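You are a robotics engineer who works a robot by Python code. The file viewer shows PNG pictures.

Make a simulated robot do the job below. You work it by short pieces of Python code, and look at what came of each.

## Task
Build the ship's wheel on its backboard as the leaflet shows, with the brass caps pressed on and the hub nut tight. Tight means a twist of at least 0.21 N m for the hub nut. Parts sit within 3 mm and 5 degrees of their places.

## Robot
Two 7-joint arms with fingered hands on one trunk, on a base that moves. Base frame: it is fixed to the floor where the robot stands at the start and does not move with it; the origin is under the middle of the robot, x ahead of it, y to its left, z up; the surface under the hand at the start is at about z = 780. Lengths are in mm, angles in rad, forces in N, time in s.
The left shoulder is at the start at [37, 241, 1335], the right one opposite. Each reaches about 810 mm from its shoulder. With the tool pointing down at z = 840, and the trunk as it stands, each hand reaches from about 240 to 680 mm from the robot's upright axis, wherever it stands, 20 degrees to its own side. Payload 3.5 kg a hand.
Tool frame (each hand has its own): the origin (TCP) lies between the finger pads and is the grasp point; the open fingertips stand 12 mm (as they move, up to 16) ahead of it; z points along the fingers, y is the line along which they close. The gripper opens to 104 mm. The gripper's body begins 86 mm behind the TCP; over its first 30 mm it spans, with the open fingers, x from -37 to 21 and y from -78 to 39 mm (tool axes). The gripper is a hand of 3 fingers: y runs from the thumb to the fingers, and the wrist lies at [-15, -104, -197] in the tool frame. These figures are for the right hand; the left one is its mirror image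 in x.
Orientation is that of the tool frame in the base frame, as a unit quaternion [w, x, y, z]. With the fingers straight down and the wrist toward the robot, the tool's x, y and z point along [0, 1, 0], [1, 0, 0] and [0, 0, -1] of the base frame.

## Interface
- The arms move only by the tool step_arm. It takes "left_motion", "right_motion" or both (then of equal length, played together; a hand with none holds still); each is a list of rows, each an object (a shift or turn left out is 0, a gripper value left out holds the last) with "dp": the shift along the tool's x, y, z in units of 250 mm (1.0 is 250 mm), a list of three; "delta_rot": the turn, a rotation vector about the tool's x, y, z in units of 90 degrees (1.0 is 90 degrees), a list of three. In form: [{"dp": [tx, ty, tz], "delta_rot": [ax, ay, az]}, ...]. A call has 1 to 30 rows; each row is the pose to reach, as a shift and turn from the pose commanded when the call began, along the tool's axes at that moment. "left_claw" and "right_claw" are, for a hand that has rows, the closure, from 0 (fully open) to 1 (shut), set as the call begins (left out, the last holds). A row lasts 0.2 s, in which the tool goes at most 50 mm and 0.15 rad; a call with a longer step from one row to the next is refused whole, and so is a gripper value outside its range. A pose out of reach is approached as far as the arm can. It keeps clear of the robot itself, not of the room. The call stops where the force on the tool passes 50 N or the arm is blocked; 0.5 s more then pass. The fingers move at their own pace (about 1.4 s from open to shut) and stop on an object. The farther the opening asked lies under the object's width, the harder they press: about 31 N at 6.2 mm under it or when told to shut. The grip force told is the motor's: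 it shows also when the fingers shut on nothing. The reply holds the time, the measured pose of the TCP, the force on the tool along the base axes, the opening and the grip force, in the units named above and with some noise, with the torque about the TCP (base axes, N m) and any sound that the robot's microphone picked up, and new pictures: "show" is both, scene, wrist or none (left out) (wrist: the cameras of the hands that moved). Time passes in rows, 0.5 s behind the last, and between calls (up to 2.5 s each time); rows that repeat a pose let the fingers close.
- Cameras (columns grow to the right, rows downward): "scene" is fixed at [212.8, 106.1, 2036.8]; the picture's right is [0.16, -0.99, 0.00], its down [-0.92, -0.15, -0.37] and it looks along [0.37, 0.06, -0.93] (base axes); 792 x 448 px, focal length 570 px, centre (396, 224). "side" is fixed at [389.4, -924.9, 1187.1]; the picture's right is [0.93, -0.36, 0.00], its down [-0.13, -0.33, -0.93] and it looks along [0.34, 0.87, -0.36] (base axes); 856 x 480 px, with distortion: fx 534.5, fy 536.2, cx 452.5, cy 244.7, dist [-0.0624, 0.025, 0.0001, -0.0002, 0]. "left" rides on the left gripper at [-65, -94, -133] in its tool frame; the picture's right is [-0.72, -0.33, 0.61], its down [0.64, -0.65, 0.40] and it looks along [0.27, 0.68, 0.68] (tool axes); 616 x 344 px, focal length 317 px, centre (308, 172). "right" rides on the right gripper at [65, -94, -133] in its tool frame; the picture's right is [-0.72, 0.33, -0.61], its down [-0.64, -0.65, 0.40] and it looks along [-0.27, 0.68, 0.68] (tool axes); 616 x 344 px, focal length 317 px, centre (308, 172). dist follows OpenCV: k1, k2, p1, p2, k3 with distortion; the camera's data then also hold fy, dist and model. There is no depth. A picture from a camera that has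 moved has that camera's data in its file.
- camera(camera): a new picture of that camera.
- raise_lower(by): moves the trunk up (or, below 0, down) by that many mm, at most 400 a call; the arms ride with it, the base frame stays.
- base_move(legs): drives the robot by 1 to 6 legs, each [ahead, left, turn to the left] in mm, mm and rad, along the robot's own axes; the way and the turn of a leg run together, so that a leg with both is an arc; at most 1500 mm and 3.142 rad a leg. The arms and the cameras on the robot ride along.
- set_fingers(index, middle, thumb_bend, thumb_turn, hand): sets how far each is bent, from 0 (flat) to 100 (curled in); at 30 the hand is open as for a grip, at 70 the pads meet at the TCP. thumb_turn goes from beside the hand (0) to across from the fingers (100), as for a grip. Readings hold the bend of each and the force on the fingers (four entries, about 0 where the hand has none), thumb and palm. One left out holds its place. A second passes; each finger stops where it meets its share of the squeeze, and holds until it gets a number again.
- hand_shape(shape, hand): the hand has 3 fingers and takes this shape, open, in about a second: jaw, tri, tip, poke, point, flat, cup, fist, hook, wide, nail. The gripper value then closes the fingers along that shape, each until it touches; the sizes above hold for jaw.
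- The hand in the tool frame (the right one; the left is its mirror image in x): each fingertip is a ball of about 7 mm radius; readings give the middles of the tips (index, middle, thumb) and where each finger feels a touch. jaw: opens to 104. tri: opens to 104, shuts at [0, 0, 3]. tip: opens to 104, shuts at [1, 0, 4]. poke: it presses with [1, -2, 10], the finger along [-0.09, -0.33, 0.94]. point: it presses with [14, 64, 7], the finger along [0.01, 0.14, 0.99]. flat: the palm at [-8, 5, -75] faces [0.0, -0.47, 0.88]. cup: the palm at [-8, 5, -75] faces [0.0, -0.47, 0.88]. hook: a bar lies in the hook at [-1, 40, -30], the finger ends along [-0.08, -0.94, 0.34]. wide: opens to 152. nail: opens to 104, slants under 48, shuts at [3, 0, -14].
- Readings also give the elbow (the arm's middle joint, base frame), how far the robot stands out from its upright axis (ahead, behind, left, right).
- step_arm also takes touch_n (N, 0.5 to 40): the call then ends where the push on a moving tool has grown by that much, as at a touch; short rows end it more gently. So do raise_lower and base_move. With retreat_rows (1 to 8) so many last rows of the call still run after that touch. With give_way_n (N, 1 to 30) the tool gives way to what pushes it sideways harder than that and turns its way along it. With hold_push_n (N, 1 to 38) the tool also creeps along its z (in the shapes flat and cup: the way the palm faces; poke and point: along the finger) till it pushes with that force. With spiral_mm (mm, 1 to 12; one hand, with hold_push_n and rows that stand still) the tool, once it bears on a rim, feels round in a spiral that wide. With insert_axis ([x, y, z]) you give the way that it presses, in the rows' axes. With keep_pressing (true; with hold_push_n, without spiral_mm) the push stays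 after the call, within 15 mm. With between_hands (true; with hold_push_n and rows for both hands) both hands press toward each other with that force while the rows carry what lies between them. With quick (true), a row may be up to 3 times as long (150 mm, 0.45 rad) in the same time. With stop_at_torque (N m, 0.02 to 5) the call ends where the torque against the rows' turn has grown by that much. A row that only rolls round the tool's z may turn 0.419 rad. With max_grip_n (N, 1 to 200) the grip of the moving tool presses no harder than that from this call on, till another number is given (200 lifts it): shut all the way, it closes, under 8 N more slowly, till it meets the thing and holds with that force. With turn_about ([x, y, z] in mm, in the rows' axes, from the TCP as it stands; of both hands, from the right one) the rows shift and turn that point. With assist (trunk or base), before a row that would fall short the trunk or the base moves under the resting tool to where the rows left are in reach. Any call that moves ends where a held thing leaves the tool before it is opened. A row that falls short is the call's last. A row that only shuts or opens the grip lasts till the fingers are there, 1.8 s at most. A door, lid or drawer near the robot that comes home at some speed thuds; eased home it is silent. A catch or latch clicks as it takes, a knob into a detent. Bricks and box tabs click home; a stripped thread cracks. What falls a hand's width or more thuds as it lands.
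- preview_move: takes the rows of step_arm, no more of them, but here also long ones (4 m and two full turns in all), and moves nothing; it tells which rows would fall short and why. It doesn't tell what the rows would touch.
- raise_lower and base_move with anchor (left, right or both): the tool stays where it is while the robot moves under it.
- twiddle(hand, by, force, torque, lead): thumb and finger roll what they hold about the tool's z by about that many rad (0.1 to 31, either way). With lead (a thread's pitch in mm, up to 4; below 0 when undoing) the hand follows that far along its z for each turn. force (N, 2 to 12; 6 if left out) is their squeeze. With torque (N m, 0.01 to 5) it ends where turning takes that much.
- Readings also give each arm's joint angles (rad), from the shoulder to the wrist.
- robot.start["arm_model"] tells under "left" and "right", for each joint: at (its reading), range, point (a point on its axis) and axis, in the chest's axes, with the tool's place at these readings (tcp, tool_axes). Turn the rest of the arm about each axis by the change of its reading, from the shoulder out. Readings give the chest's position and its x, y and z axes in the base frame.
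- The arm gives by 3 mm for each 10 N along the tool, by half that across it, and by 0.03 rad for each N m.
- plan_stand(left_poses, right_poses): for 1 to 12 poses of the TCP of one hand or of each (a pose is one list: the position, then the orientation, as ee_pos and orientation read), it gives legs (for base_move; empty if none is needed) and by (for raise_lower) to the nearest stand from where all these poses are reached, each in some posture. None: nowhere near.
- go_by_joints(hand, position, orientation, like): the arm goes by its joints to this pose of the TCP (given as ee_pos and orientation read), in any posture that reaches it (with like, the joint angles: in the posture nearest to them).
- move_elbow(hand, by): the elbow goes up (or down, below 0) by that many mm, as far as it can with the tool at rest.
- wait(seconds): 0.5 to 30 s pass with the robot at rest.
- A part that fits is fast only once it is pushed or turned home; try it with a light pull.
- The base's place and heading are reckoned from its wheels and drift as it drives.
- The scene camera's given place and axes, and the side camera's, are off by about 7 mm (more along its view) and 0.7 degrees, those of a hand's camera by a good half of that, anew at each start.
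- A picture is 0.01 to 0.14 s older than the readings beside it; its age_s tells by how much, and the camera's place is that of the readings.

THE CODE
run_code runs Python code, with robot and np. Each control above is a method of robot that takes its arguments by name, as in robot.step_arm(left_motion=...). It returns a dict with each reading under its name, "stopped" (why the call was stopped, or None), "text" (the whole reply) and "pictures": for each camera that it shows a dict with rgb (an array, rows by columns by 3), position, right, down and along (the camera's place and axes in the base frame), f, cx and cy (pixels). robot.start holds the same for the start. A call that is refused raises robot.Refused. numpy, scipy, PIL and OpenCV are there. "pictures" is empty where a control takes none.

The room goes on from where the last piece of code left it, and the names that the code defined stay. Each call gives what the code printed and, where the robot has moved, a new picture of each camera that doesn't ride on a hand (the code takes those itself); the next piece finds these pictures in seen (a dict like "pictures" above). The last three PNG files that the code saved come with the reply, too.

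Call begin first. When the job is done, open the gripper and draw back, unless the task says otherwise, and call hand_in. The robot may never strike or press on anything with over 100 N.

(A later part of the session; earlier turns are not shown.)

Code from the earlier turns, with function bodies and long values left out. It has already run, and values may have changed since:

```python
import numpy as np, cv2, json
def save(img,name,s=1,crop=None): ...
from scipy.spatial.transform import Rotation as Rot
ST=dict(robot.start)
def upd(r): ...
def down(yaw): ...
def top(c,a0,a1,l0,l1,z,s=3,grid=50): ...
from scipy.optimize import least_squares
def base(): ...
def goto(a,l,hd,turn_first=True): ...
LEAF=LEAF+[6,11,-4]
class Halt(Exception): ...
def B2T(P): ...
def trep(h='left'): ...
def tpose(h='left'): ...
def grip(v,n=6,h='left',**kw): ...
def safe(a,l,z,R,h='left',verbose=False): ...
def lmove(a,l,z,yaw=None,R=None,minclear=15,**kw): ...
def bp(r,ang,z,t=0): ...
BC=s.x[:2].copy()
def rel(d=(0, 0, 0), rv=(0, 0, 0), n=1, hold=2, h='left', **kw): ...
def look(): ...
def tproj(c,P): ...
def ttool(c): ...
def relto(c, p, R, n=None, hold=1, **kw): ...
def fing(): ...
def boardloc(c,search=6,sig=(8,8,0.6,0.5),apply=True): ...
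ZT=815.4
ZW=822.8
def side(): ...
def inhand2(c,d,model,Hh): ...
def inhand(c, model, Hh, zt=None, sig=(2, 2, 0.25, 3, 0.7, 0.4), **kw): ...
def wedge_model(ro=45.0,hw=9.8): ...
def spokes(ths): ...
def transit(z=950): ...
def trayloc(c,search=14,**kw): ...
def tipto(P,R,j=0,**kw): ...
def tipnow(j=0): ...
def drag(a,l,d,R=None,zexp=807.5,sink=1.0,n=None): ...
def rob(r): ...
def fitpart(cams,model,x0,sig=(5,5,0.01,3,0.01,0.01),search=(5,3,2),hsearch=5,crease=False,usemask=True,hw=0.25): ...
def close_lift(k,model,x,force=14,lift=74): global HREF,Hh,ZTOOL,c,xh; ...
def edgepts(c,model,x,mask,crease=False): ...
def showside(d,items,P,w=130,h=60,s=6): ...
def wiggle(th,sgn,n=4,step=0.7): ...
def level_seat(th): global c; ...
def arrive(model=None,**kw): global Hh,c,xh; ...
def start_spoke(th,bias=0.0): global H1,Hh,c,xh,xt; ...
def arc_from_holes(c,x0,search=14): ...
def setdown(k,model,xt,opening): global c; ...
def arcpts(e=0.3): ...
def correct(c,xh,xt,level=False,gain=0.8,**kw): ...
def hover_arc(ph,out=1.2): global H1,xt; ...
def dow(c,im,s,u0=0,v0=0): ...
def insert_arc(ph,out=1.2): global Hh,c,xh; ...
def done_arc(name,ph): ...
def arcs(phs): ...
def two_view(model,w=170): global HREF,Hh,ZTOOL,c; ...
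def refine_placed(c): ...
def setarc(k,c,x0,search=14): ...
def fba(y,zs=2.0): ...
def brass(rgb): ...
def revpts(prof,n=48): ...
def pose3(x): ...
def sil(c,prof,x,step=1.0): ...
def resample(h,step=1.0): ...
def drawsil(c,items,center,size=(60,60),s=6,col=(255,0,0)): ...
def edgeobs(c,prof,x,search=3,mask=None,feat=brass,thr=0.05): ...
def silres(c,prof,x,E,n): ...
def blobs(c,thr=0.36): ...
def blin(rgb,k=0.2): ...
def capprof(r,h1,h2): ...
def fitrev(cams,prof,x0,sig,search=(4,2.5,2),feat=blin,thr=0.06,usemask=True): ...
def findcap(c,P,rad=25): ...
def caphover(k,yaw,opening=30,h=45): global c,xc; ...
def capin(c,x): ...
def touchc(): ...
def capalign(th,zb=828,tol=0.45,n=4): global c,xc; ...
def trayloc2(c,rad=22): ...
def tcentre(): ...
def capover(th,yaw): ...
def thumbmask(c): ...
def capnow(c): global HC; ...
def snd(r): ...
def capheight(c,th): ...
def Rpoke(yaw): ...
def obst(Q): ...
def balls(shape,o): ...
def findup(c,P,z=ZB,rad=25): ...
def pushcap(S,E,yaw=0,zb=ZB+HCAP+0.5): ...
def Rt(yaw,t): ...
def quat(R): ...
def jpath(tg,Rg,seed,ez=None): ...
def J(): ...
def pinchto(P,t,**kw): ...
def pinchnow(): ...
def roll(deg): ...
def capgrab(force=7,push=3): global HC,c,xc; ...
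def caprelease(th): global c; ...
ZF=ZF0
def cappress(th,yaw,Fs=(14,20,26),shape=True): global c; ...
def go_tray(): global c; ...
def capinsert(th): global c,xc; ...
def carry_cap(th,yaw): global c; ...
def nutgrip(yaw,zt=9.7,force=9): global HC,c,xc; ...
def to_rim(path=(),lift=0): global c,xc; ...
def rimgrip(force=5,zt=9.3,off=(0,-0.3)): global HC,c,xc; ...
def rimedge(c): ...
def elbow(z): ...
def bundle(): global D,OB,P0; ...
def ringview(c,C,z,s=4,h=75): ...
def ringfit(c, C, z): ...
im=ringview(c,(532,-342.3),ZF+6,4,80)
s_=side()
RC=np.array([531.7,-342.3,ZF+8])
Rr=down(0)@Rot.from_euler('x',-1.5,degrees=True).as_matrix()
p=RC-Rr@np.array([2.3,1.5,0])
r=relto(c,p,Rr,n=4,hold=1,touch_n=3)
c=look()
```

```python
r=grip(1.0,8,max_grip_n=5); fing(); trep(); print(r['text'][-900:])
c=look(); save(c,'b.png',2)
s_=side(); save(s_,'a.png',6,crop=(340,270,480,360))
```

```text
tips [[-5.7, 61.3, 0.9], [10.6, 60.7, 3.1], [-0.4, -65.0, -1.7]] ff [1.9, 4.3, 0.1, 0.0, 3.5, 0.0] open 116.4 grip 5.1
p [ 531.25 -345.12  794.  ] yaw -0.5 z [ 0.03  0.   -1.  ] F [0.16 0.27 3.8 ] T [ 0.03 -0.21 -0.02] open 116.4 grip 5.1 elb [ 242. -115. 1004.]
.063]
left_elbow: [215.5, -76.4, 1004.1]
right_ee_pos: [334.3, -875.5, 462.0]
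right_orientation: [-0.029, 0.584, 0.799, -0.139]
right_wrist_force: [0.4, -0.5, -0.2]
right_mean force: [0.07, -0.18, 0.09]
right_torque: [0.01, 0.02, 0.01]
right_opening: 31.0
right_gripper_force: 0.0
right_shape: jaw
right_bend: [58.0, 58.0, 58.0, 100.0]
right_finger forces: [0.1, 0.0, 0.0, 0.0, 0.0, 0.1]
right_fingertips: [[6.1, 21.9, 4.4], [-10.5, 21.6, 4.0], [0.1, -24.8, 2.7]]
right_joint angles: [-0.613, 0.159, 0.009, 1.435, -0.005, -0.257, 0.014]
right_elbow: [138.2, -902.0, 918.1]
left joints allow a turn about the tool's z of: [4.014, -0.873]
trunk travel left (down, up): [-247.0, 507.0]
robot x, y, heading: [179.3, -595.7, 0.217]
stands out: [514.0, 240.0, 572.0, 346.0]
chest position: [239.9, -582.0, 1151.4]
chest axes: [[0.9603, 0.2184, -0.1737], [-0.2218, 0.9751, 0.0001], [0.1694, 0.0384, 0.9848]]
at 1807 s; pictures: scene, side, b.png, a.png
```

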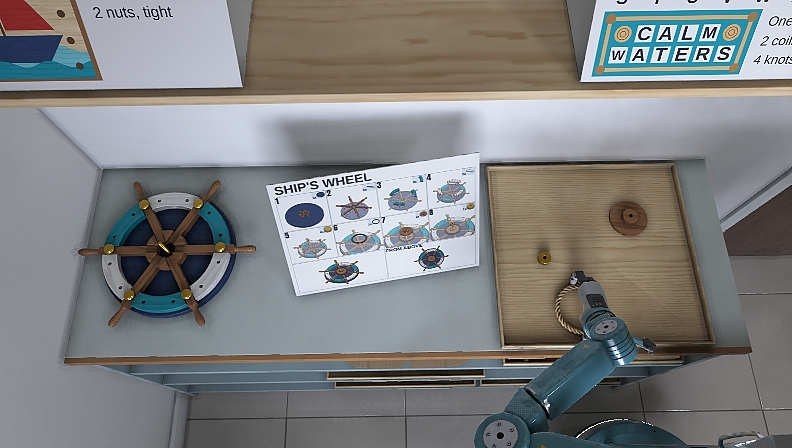

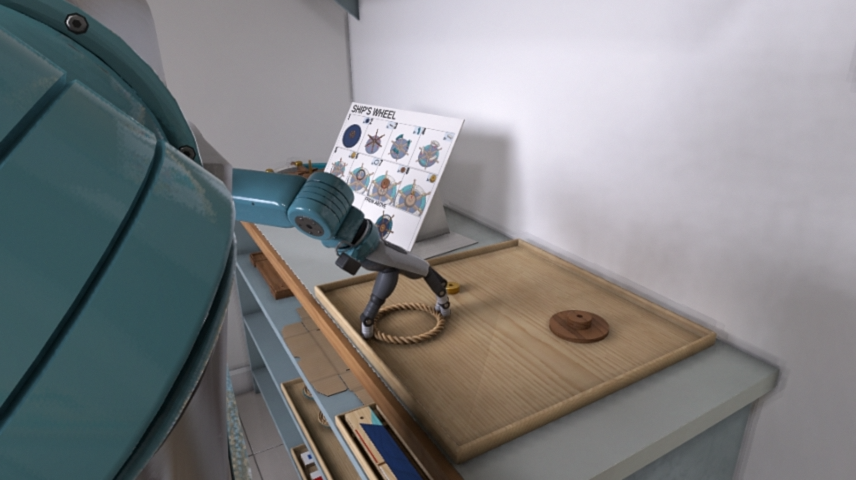

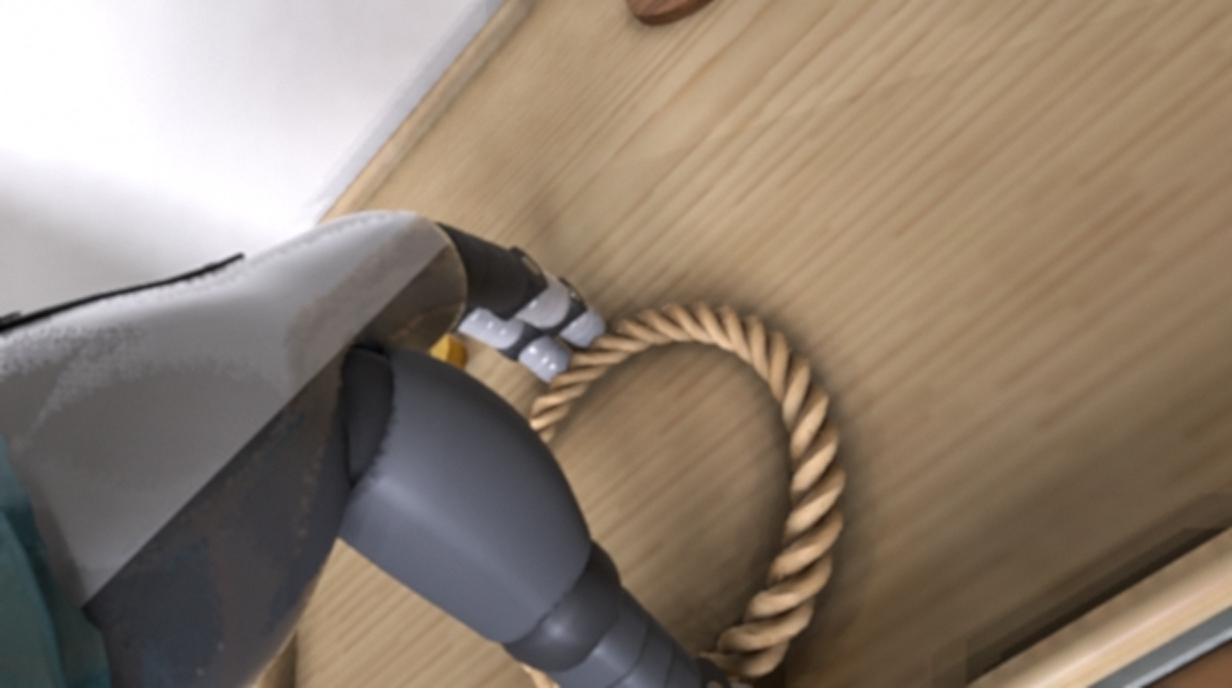

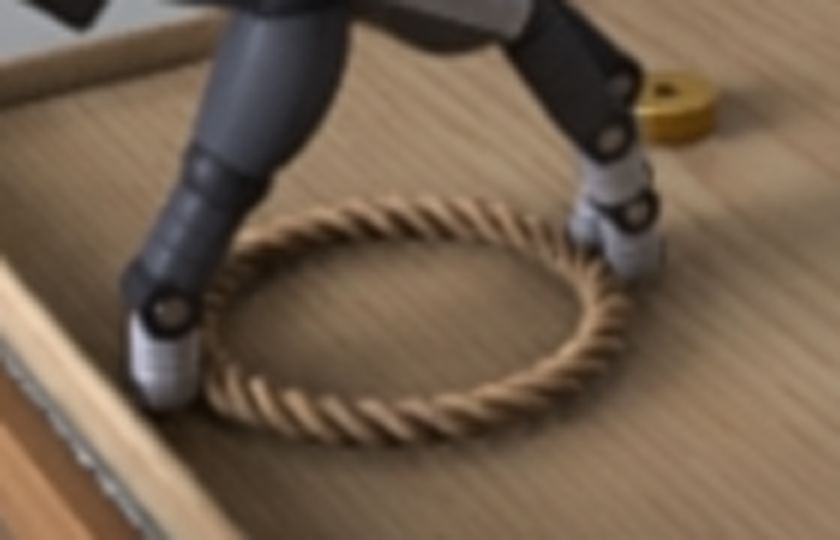

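```python
print([ (k,ST[k]) for k in ST if 'touch' in k])
r=rel((0,0,4),n=4,hold=1); fing(); 
r=rel((0,0,12),n=4,hold=3); fing(); trep(); print(snd(r)); print([ (k,r[k]) for k in r if 'touch' in k])
c=look(); save(c,'b.png',2)
s_=side(); save(s_,'a.png',6,crop=(340,260,480,350))
```

```text
[('left_touch', [[-5.1, 56.4, -2.3], [9.0, 60.8, 7.5], [1.1, -59.7, -4.0]])]
tips [[-5.7, 61.3, 0.9], [10.3, 59.9, 2.9], [-0.4, -65.0, -1.7]] ff [1.9, 1.7, 0.0, 0.0, 3.6, 0.1] open 116.0 grip 5.3
tips [[-6.0, 61.1, 1.2], [10.3, 59.9, 3.8], [1.0, -64.9, -1.9]] ff [2.3, 2.3, 0.1, 0.0, 4.6, 0.0] open 112.7 grip 5.2
p [ 530.72 -343.36  808.5 ] yaw -0.3 z [ 0.03  0.   -1.  ] F [0.4  0.42 0.  ] T [ 0.02 -0.03  0.  ] open 112.7 grip 5.2 elb [ 243. -113. 1012.]
[]
[('left_touch', [[-5.1, 55.7, -0.1], [10.2, 53.6, 3.5], [0.7, -58.6, -3.9]])]
at 1810 s; pictures: scene, side, b.png, a.png
```

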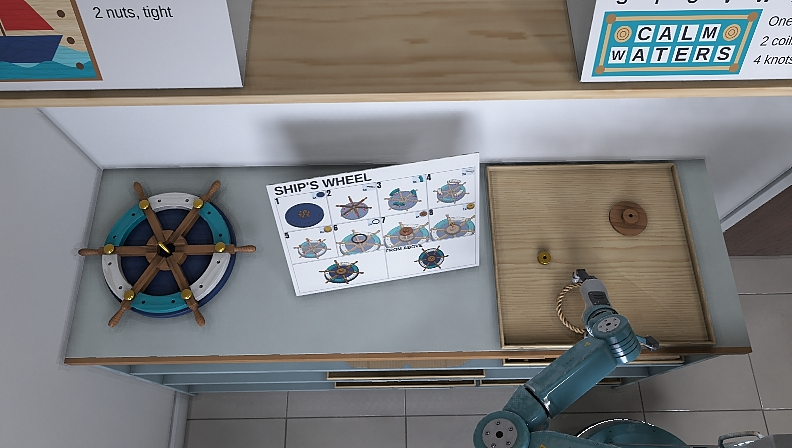

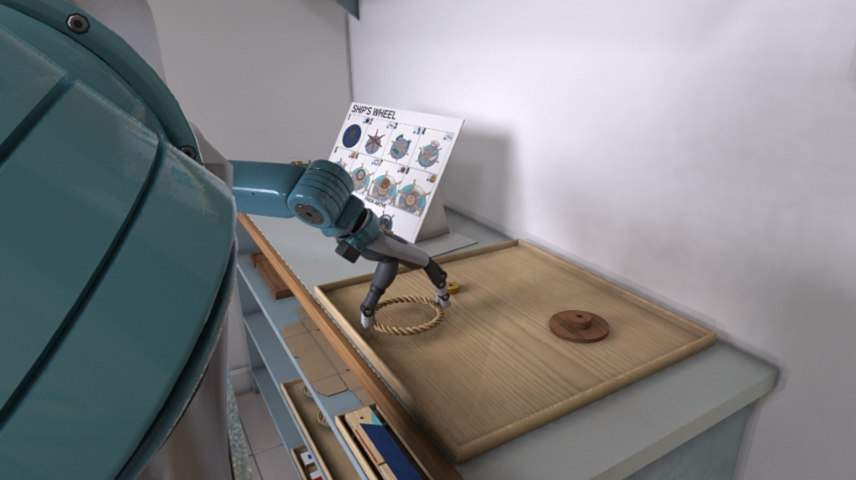

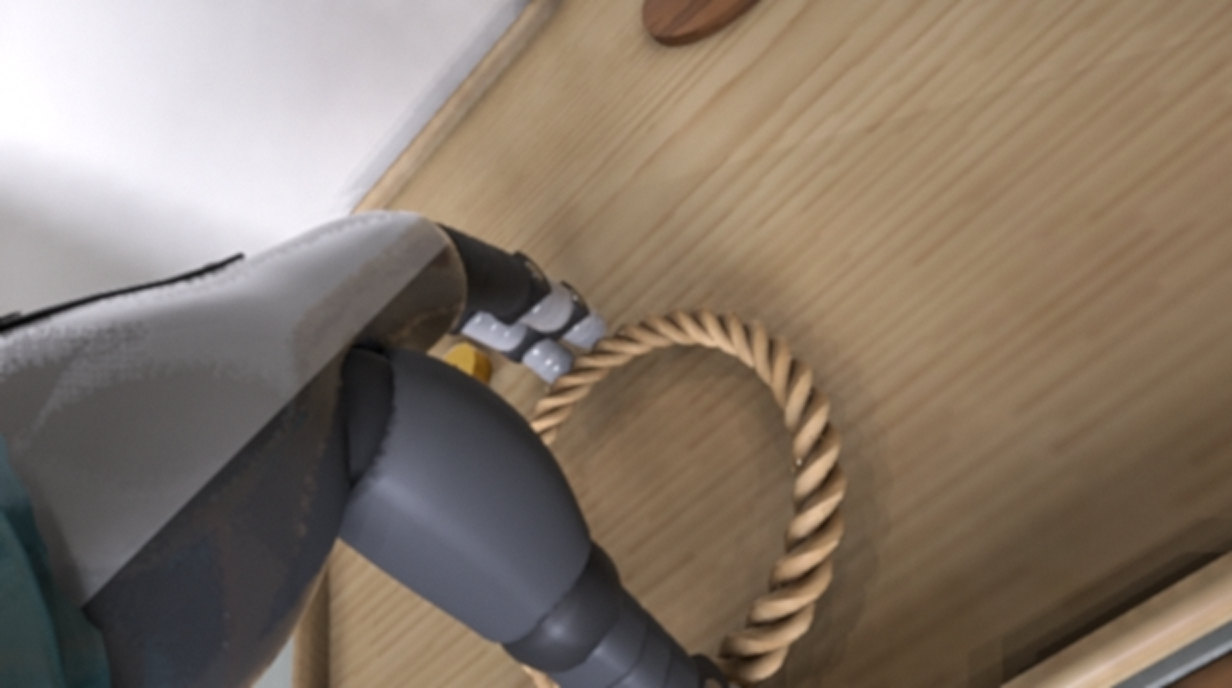

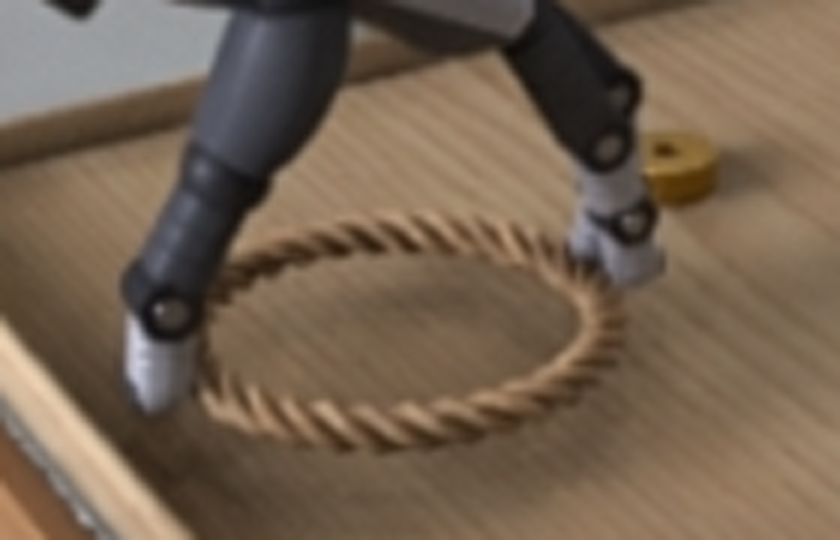

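```python
ims=[]
for i in range(4):
    r=upd(robot.wait(seconds=3)); print(r['left_fingertips'],r['left_finger forces'],r['left_touch'],r['left_opening'])
    c=look(); ims.append(c['rgb'][130:344,220:450].copy())
save(np.hstack(ims),'b.png',1.6)
s_=side(); save(s_,'a.png',6,crop=(340,260,480,350))
```

```text
[[-6.0, 61.1, 1.2], [10.3, 59.9, 3.8], [-1.6, -64.0, -1.4]] [2.4, 2.3, 0.0, 0.1, 4.7, 0.0] [[-5.6, 55.7, 0.1], [10.5, 54.6, 4.2], [-0.3, -58.7, -3.9]] 112.6
[[-6.0, 61.1, 1.2], [10.3, 59.9, 3.8], [-0.5, -66.3, -1.2]] [2.6, 2.0, 0.0, 0.0, 4.8, 0.2] [[-5.0, 54.7, -1.4], [10.3, 53.7, 3.5], [0.9, -58.5, -4.3]] 112.7
[[-6.0, 61.1, 1.2], [10.3, 59.9, 3.8], [-1.1, -64.9, -2.4]] [2.8, 2.4, 0.1, 0.0, 5.0, 0.0] [[-5.4, 56.5, -0.8], [10.3, 54.0, 3.5], [-0.5, -59.9, -3.6]] 114.6
[[-6.0, 61.1, 1.2], [10.3, 59.9, 3.8], [-0.2, -65.5, -2.1]] [2.7, 1.9, 0.0, 0.0, 4.5, 0.0] [[-5.8, 55.4, -1.0], [10.0, 54.7, 2.5], [0.1, -60.0, -4.5]] 114.8
at 1822 s; pictures: scene, side, b.png, a.png
```

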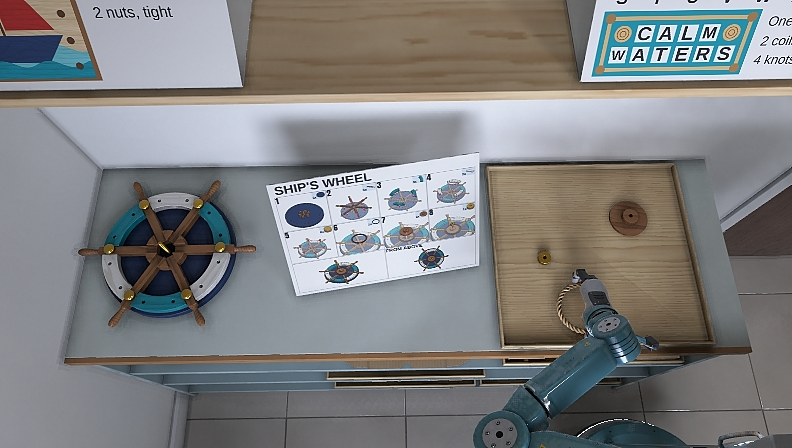

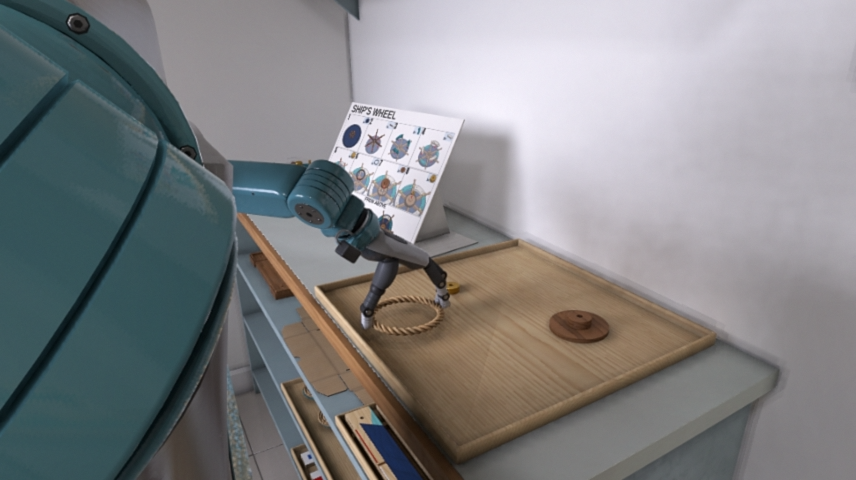

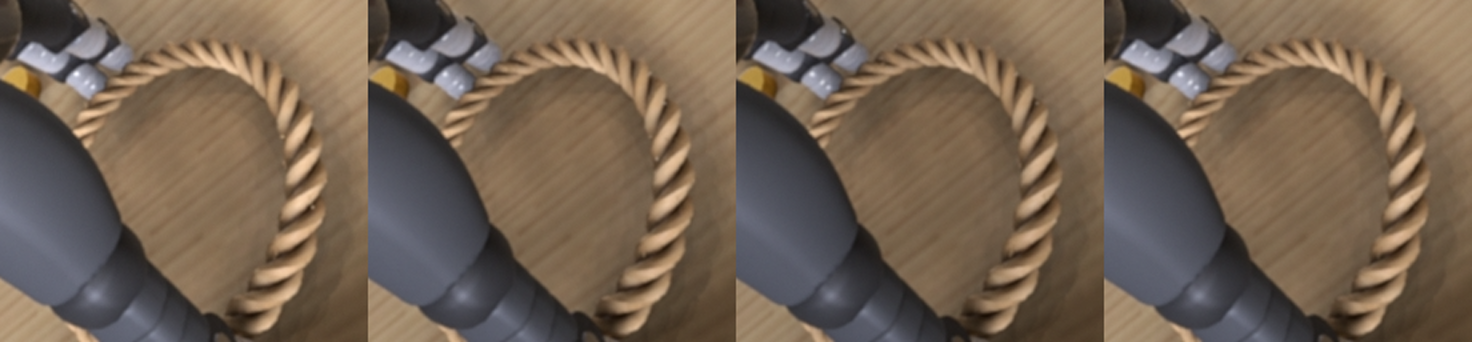

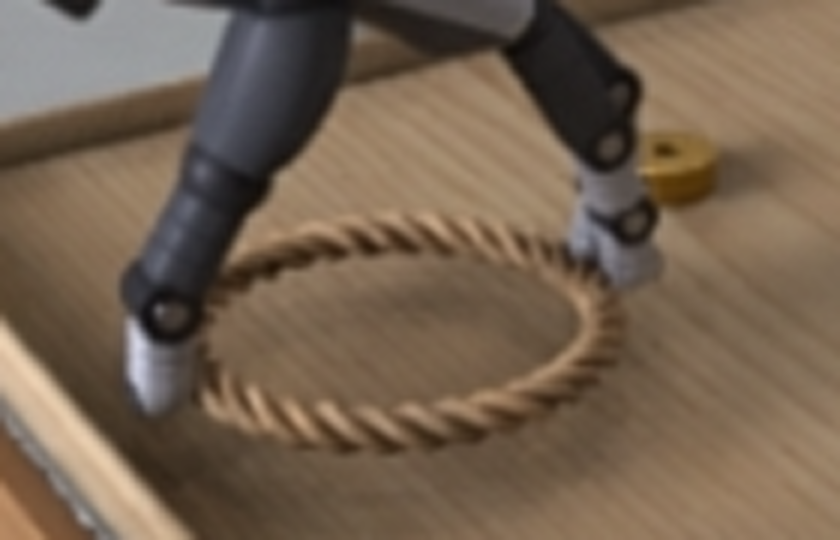

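```python
for z in (800,850,900,950,1000,1030):
    m=np.abs(LEAF[:,2]-z)<15
    if m.any(): print(z, LEAF[m,0].min().round(), LEAF[m][np.argmin(LEAF[m,0])])
```

```text
800 580.0 [580.   298.07 799.07]
850 610.0 [609.64 303.17 850.3 ]
900 639.0 [639.28 308.27 901.52]
950 659.0 [659.04 311.66 935.67]
1000 689.0 [688.68 316.76 986.9 ]
1030 708.0 [ 708.44  320.16 1021.05]
at 1822 s; pictures: none, as the robot has not moved
```

```python
def ringok(tag=''):
    print(tag,ST['left_fingertips'],ST['left_finger forces'],ST['left_touch'],ST['left_opening'])
    if not(108<ST['left_opening']<120): raise Halt('ring lost?')
b=base()
lmove(525,b[1]+270,860,R=Rr,step=15); ringok()
lmove(510,b[1]+270,950,R=Rr,step=20,hold=1); ringok(); print(J())
c=look(); save(c,'a.png',1.5)
```

```text
[[-6.0, 61.1, 1.2], [10.3, 59.9, 3.8], [-0.2, -65.5, -2.1]] [2.6, 1.9, 0.0, 0.0, 4.6, 0.1] [[-4.7, 55.5, -0.8], [10.4, 54.3, 3.0], [1.0, -60.4, -3.9]] 114.7
Traceback (most recent call last):
  File "code214", line 6, in <module>
    lmove(510,b[1]+270,950,R=Rr,step=20,hold=1); ringok(); print(J())
    ~~~~~^^^^^^^^^^^^^^^^^^^^^^^^^^^^^^^^^^^^^^
  File "code28", line 12, in lmove
    if not ok or d<minclear: raise Halt(f'unsafe {ok} {k} {d} {q}')
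                             ^^^^^^^^^^^^^^^^^^^^^^^^^^^^^^^^^^^^^^
Halt: unsafe False table 217 [ 0.79  1.2  -0.54  2.49  0.88 -1.57  1.05]
at 1823 s; pictures: scene, side
```

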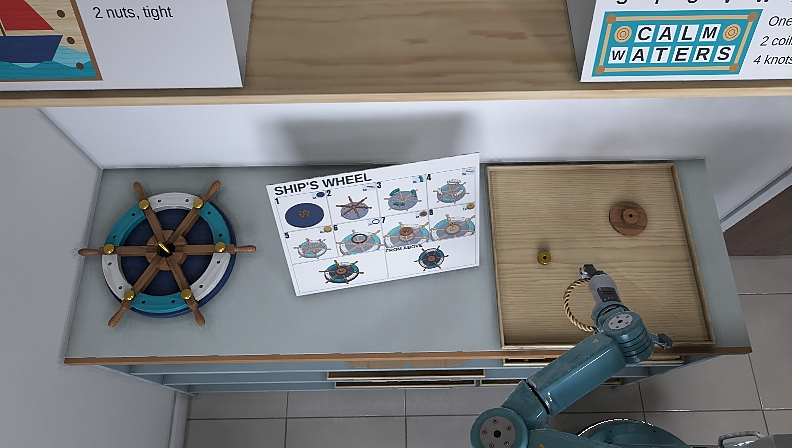

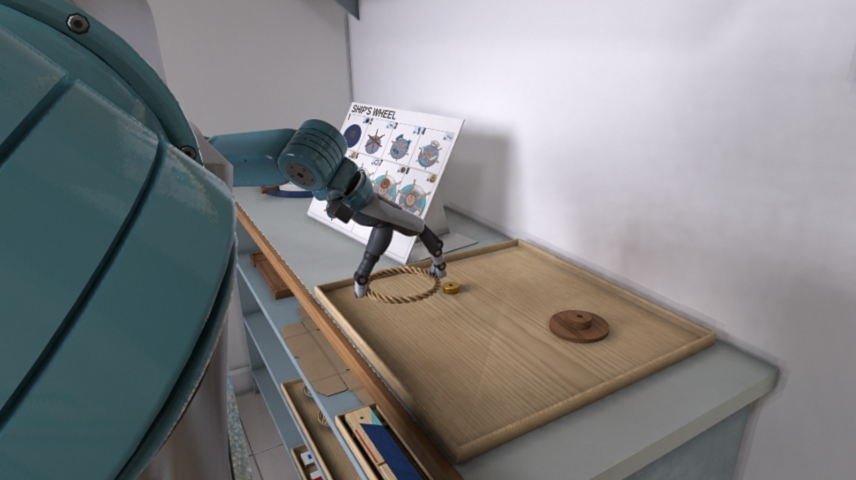

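```python
b=base()
print(safe(542,b[1]+270,935,Rr))
lmove(542,b[1]+270,935,R=Rr,step=20,hold=1); ringok(); print(J())
goto(b[0],140,0); ringok(); print(tpose()[0])
c=look(); save(c,'a.png',1.5)
```

```text
(True, 'table', 202, array([ 0.82,  1.11, -0.59,  2.41,  0.81, -1.54,  0.98]))
 [[-6.0, 61.1, 1.2], [10.3, 59.9, 3.8], [0.7, -66.4, -2.1]] [2.5, 2.1, 0.1, 0.0, 4.6, 0.1] [[-5.5, 54.7, -0.1], [10.0, 53.8, 3.2], [0.8, -60.2, -4.4]] 113.9
[ 0.82  1.1  -0.59  2.41  0.81 -1.56  0.98] [ 280. -111. 1046.]
None
base [ 93.59 138.16  -0.15] None 
 [[-6.0, 61.1, 1.2], [10.3, 59.9, 3.8], [0.0, -65.4, -1.8]] [2.6, 1.8, 0.0, 0.0, 4.6, 0.0] [[-5.2, 55.9, -1.2], [9.5, 54.8, 3.9], [0.2, -59.2, -3.5]] 113.8
[543.46 403.55 938.2 ]
at 1829 s; pictures: scene, side, a.png
```

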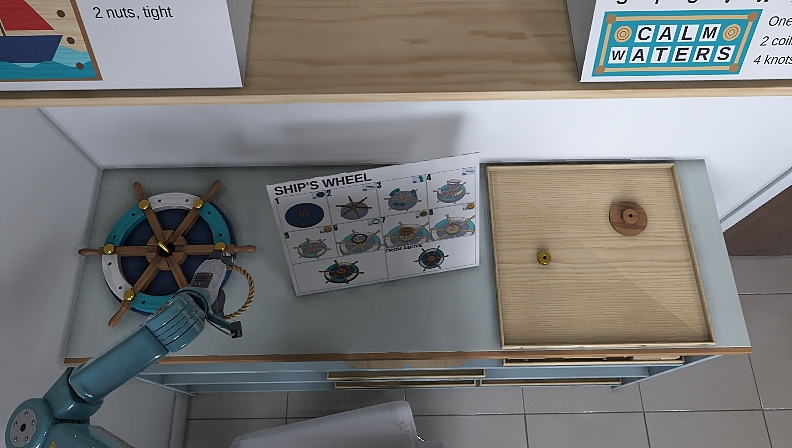

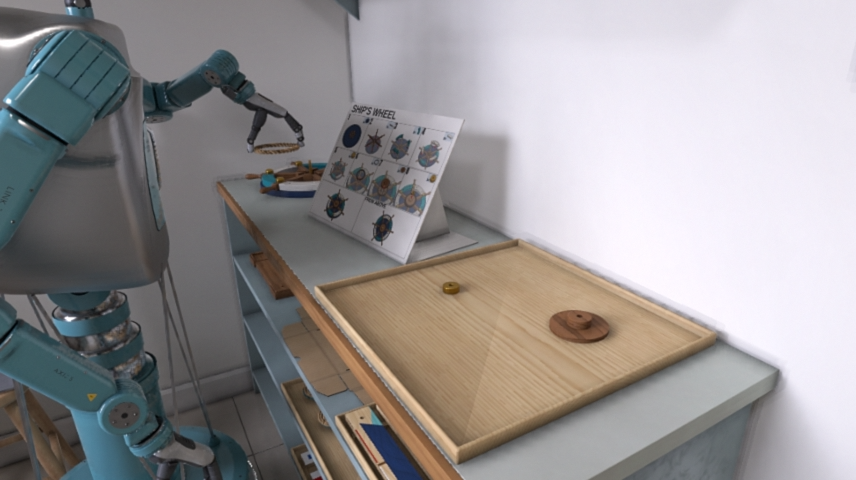

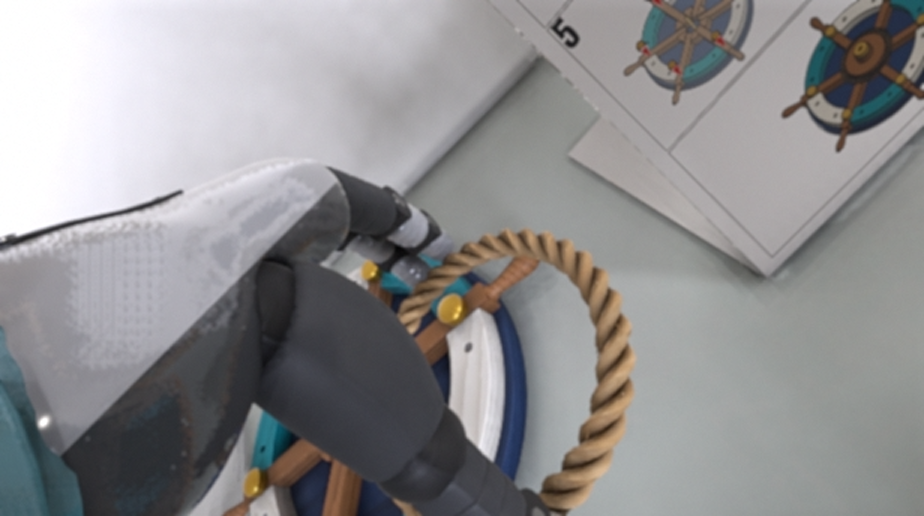

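```python
lmove(550,430,935,R=Rr,step=20)
goto(128,140,0); ringok()
lmove(630,480,910,R=Rr,step=25); print(J())
lmove(660,590,890,R=Rr,step=25,hold=2); ringok(); print(J())
c=look(); y=boardloc(c,14); c=look(); y=boardloc(c,4); print(ttool(c))
save(c,'a.png',2)
save(top(c,BC[0]-150,BC[0]+150,BC[1]-150,BC[1]+150,ZT,2.5),'b.png')
```

```text
base [131.01 141.86   0.02] None 
 [[-6.0, 61.1, 1.2], [11.4, 59.0, 3.2], [2.0, -65.2, -2.2]] [2.3, 2.5, 0.0, 0.0, 4.7, 0.0] [[-4.5, 55.0, -0.8], [9.9, 54.1, 4.0], [0.8, -59.4, -4.2]] 112.9
[ 0.73  1.2  -0.54  2.12  0.88 -1.26  0.74] [ 293.  655. 1058.]
None
 [[-6.0, 61.1, 1.2], [11.4, 59.0, 3.2], [-1.9, -66.0, -1.9]] [2.3, 2.2, 0.0, 0.1, 4.6, 0.0] [[-4.9, 55.1, -1.8], [10.2, 53.9, 4.2], [-0.6, -59.8, -4.0]] 112.8
[ 0.67  1.28 -0.5   1.76  1.09 -1.    0.39] [ 277.  663. 1077.]
None
boardloc ['T10', 'T11', 'W30', 'W31', 'W21'] y [ 1.45 -0.75  0.55  0.15] res [0.2 0.4 0.4 0.1 0.1]
boardloc ['T10', 'T11', 'W30', 'W31', 'W21'] y [-0.    0.    0.55  0.  ] res [0.2 0.4 0.4 0.1 0.1]
(array([659.46, 589.38, 889.92]), array([[-0.  ,  1.  ,  0.03],
       [ 1.  ,  0.  , -0.  ],
       [-0.  ,  0.03, -1.  ]]))
at 1833 s; pictures: scene, side, a.png, b.png
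```

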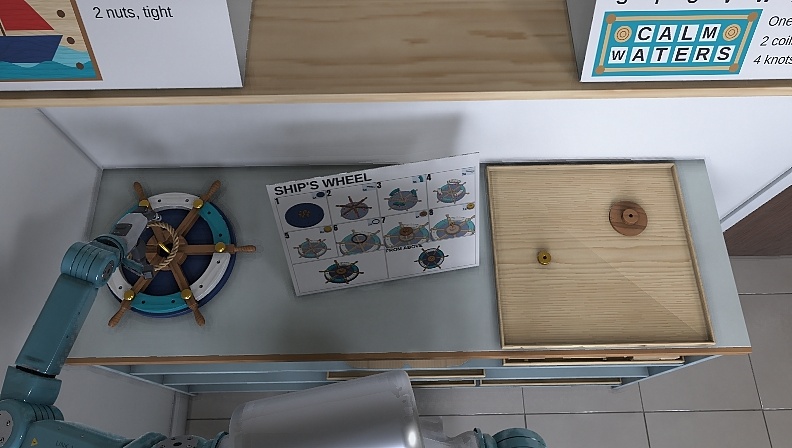

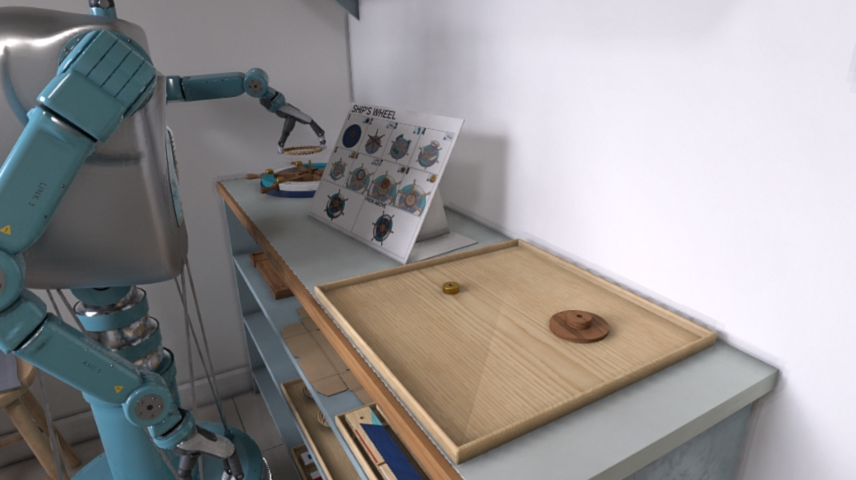

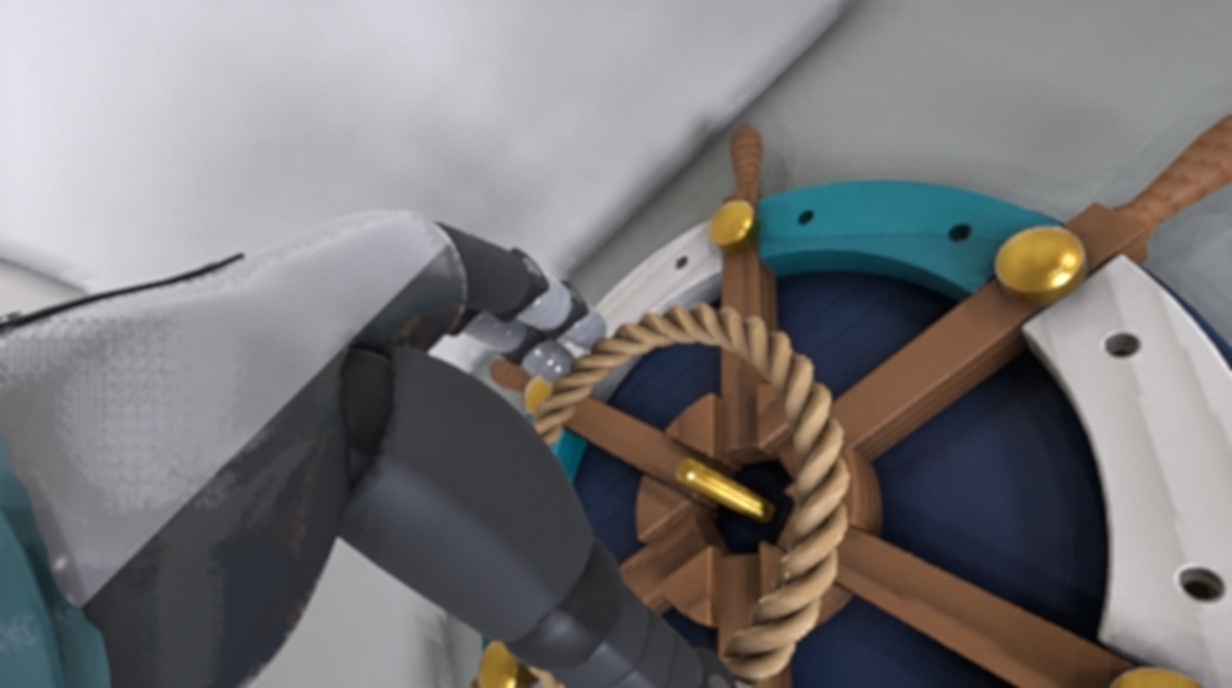

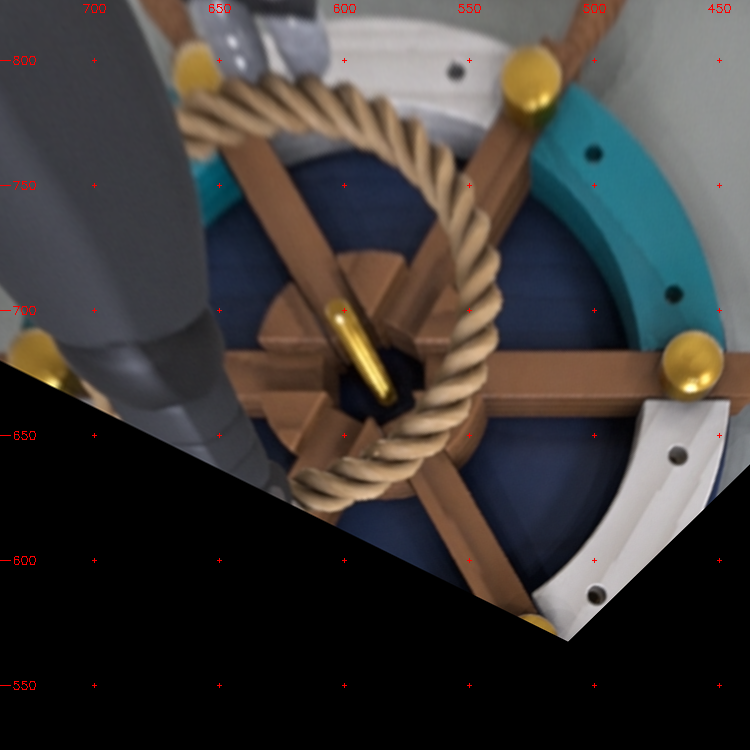

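```python
def torus_sil(c,C,N,Rm=52.,rt=5.3,n=90):
    N=np.array(N,float);N/=np.linalg.norm(N);e1=np.cross([0,1,0],N);e1/=np.linalg.norm(e1);e2=np.cross(N,e1)
    t=np.linspace(0,2*np.pi,n,endpoint=False)
    rad=np.cos(t)[:,None]*e1+np.sin(t)[:,None]*e2;T=np.cross(N,rad)
    P=np.array(C)+Rm*rad;cam=B2T(c['position']);d=P-cam;d/=np.linalg.norm(d,axis=1)[:,None]
    o=np.cross(T,d);o/=np.linalg.norm(o,axis=1)[:,None];o*=np.sign((o*rad).sum(1))[:,None]
    return tproj(c,P+rt*o),tproj(c,P-rt*o),tproj(c,P)
def drawring(c,C,N,Rm=52.,rt=5.3,s=4,crop=(230,120,470,344)):
    im=cv2.resize(c['rgb'][crop[1]:crop[3],crop[0]:crop[2]],None,fx=s,fy=s,interpolation=cv2.INTER_CUBIC)
    o,i,m=torus_sil(c,C,N,Rm,rt)
    for U,col in((o,(0,255,0)),(i,(0,255,255))):
        for u in U: cv2.circle(im,(int(round((u[0]-crop[0]+.5)*s-.5)),int(round((u[1]-crop[1]+.5)*s-.5))),2,col,-1)
    return im
pt,Rt_=ttool(c)
xin=np.array([1.5,-2.2,0.5])
save(drawring(c,pt+Rt_@xin,[0,0,1]),'a.png')
```

```text
at 1833 s; pictures: a.png
```

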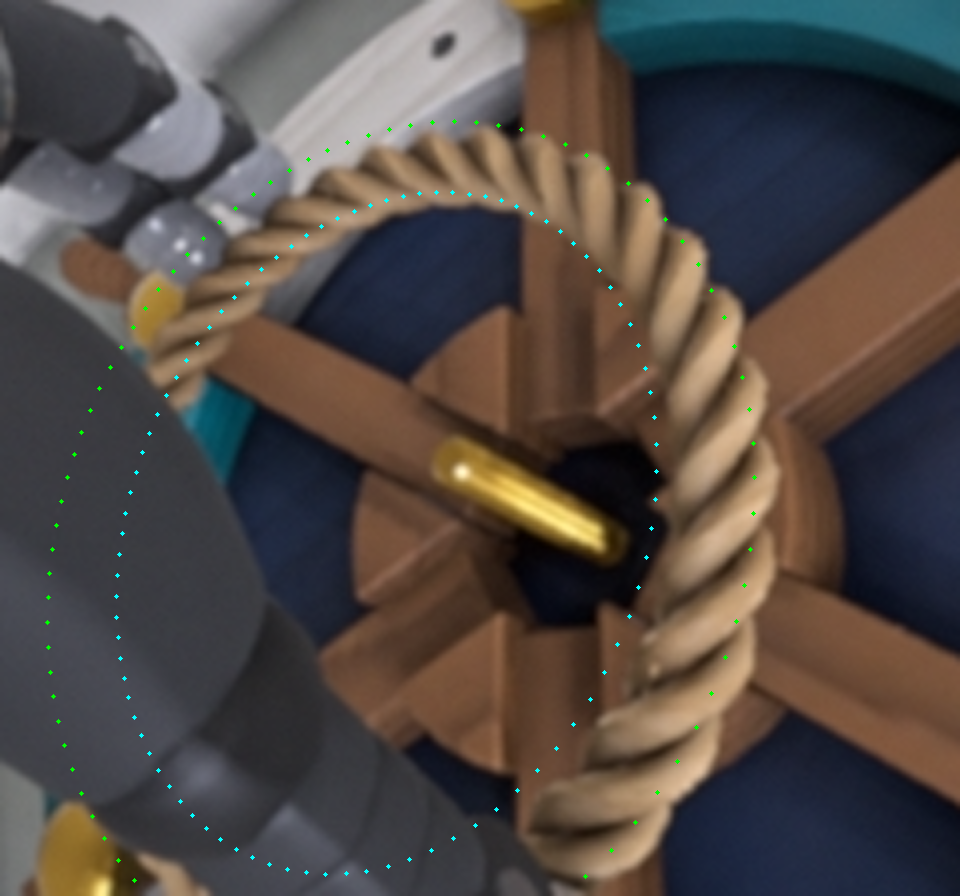

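```python
def cr(P,crop=(230,120),s=4): return (np.array(P,float)+.5)/s-.5+crop
outp=cr([(225,243),(275,207),(325,170),(375,147),(432,132),(487,127),(547,137),(598,155),(650,188),(698,237),(738,298),(764,378),(779,470),(776,560),(755,660),(715,765),(665,835),(620,872)])
inp=cr([(195,400),(228,345),(262,305),(298,265),(340,235),(400,215),(460,208),(510,213),(560,237),(600,268),(635,305),(655,345),(668,410),(668,470),(665,570),(645,640),(625,690),(592,735),(545,790),(150,855),(185,875),(205,893)])
def pdist(U,P):
    out=[]
    for p_ in P:
        j=np.argmin(np.linalg.norm(U-p_,axis=1));t=U[(j+1)%len(U)]-U[j-1];t/=np.linalg.norm(t)
        out.append(t[0]*(p_-U[j])[1]-t[1]*(p_-U[j])[0])
    return np.array(out)
def fitring(c,outp,inp,x0,sig):
    def f(x):
        o,i,m=torus_sil(c,x[:3],[x[3],x[4],1],x[5],x[6],720)
        return np.r_[pdist(o,outp)/0.7,pdist(i,inp)/0.7,(x-x0)/sig]
    s=least_squares(f,np.array(x0,float),x_scale=np.array(sig),diff_step=None);return s.x,np.sqrt(np.mean(s.fun[:-7]**2))*0.7
for sg in (0.2,3):
    x0=np.r_[pt+Rt_@xin,0,0,52,5.3]
    x,rms=fitring(c,outp,inp,x0,np.array([5,5,5,.1,.1,sg,0.5]));print(x,np.degrees(x[3:5]),rms,'in tool',Rt_.T@(x[:3]-pt))
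save(drawring(c,x[:3],[x[3],x[4],1],x[5],x[6]),'a.png')
```

```text
[649.57 588.61 896.5    0.09  -0.01  52.05   5.28] [ 5.32 -0.72] 1.249923720620495 in tool [-0.76 -9.71 -6.83]
[653.57 591.59 890.76   0.09  -0.01  54.4    5.52] [ 5.33 -0.7 ] 1.2498184113826831 in tool [ 2.21 -5.85 -0.99]
at 1833 s; pictures: a.png
```

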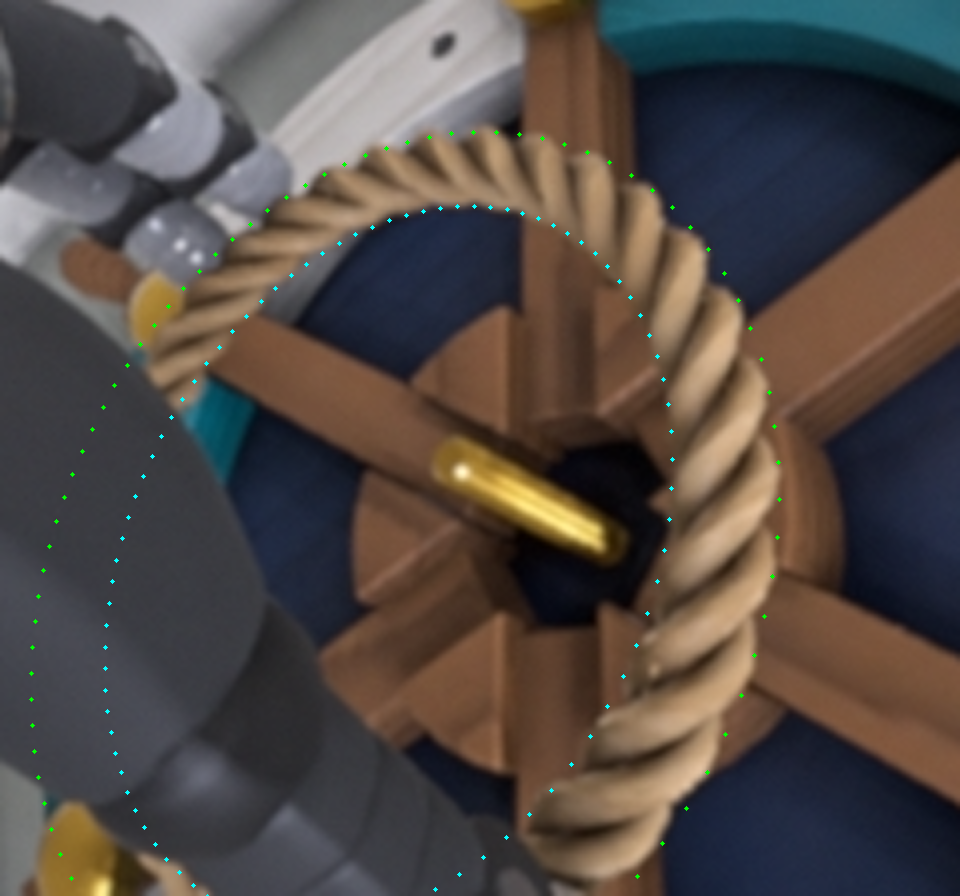

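```python
inp2=inp[:-3]
outp2=np.r_[outp,cr([(142,866),(160,888)])]
for O_,sg in ((outp,0.2),(outp2,0.2),(outp2,3)):
    x0=np.r_[pt+Rt_@xin,0,0,52,5.3]
    x,rms=fitring(c,O_,inp2,x0,np.array([5,5,5,.1,.1,sg,0.5]));print(x,np.degrees(x[3:5]),rms,'in tool',Rt_.T@(x[:3]-pt))
save(drawring(c,x[:3],[x[3],x[4],1],x[5],x[6]),'a.png')
```

```text
[656.72 590.03 884.77  -0.     0.02  51.98   5.77] [-0.14  0.91] 0.7108814693800148 in tool [ 0.65 -2.87  5.08]
[656.19 589.92 885.66   0.01   0.01  51.98   5.73] [0.3  0.74] 0.7006170618287805 in tool [ 0.55 -3.38  4.18]
[654.89 589.01 887.54   0.01   0.01  51.27   5.66] [0.29 0.73] 0.70050764025786 in tool [-0.37 -4.62  2.27]
at 1833 s; pictures: a.png
```

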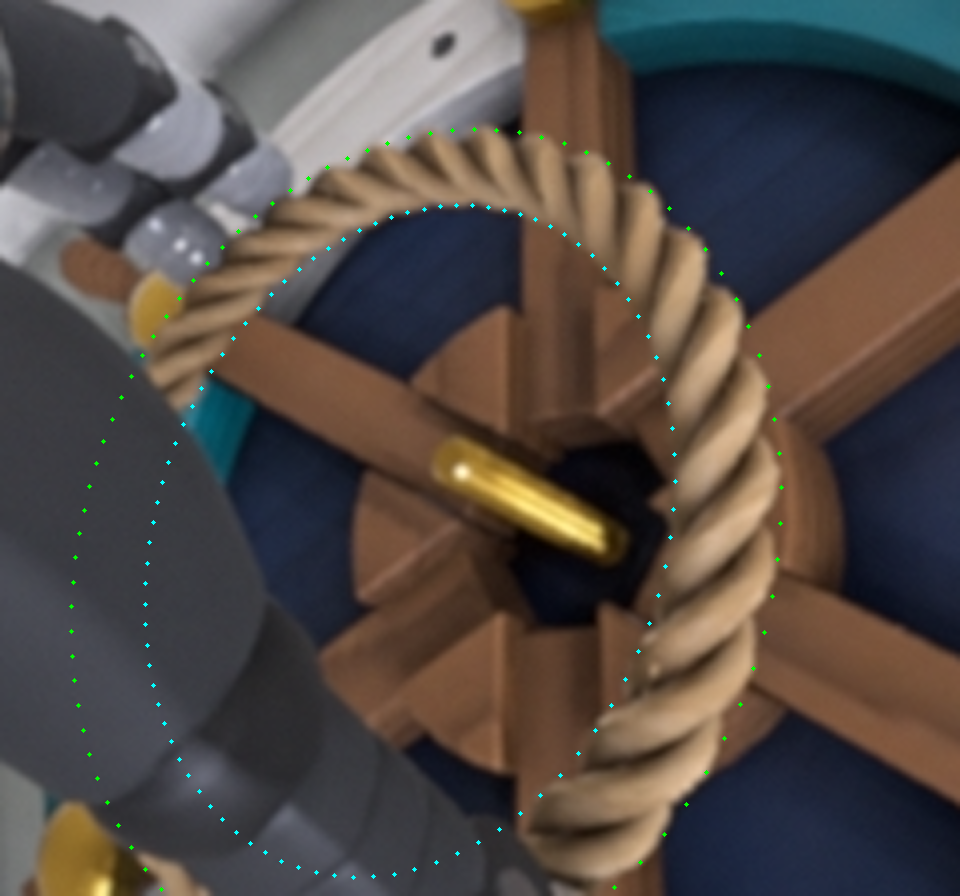

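```python
XR=np.array([0.5,-3.2,3.5])
def ringtool(z): return np.r_[BC,z]-Rr@XR
relto(c,ringtool(875),Rr,hold=1)
c=look(); boardloc(c,4); print(ttool(c)[0],ringtool(875))
relto(c,ringtool(833),Rr,n=5,hold=2)
c=look(); boardloc(c,4); print(ttool(c)[0],ringtool(833)); ringok()
pt,Rt_=ttool(c); print('ring',pt+Rt_@XR)
im=drawring(c,pt+Rt_@XR,[0,0,1],51.8,5.7)
for t in range(0,360,5):
    u=tproj(c,bp(44,t,ZW))[0];cv2.circle(im,(int((u[0]-230+.5)*4),int((u[1]-120+.5)*4)),2,(255,0,0),-1)
save(im,'a.png')
```

```text
boardloc ['T10', 'T11', 'W30', 'W21'] y [ 0.45  0.27  0.13 -0.07] res [0.1 0.4 0.1 0.2]
[676.41 587.05 878.69] [677.19 587.24 878.58]
boardloc ['T10', 'T11', 'T20', 'W30', 'W21'] y [-0.72 -0.46  0.69  0.05] res [0.2 0.5 0.2 0.1 0.2]
[677.69 587.39 837.11] [677.19 587.24 836.58]
 [[-5.8, 59.9, 1.3], [11.4, 59.0, 3.2], [0.3, -66.0, -2.1]] [2.2, 2.5, 0.1, 0.1, 4.7, 0.0] [[-5.4, 55.0, -1.3], [9.9, 53.5, 4.8], [0.7, -59.5, -4.8]] 112.4
ring [674.58 587.88 833.53]
at 1836 s; pictures: scene, side, a.png
```

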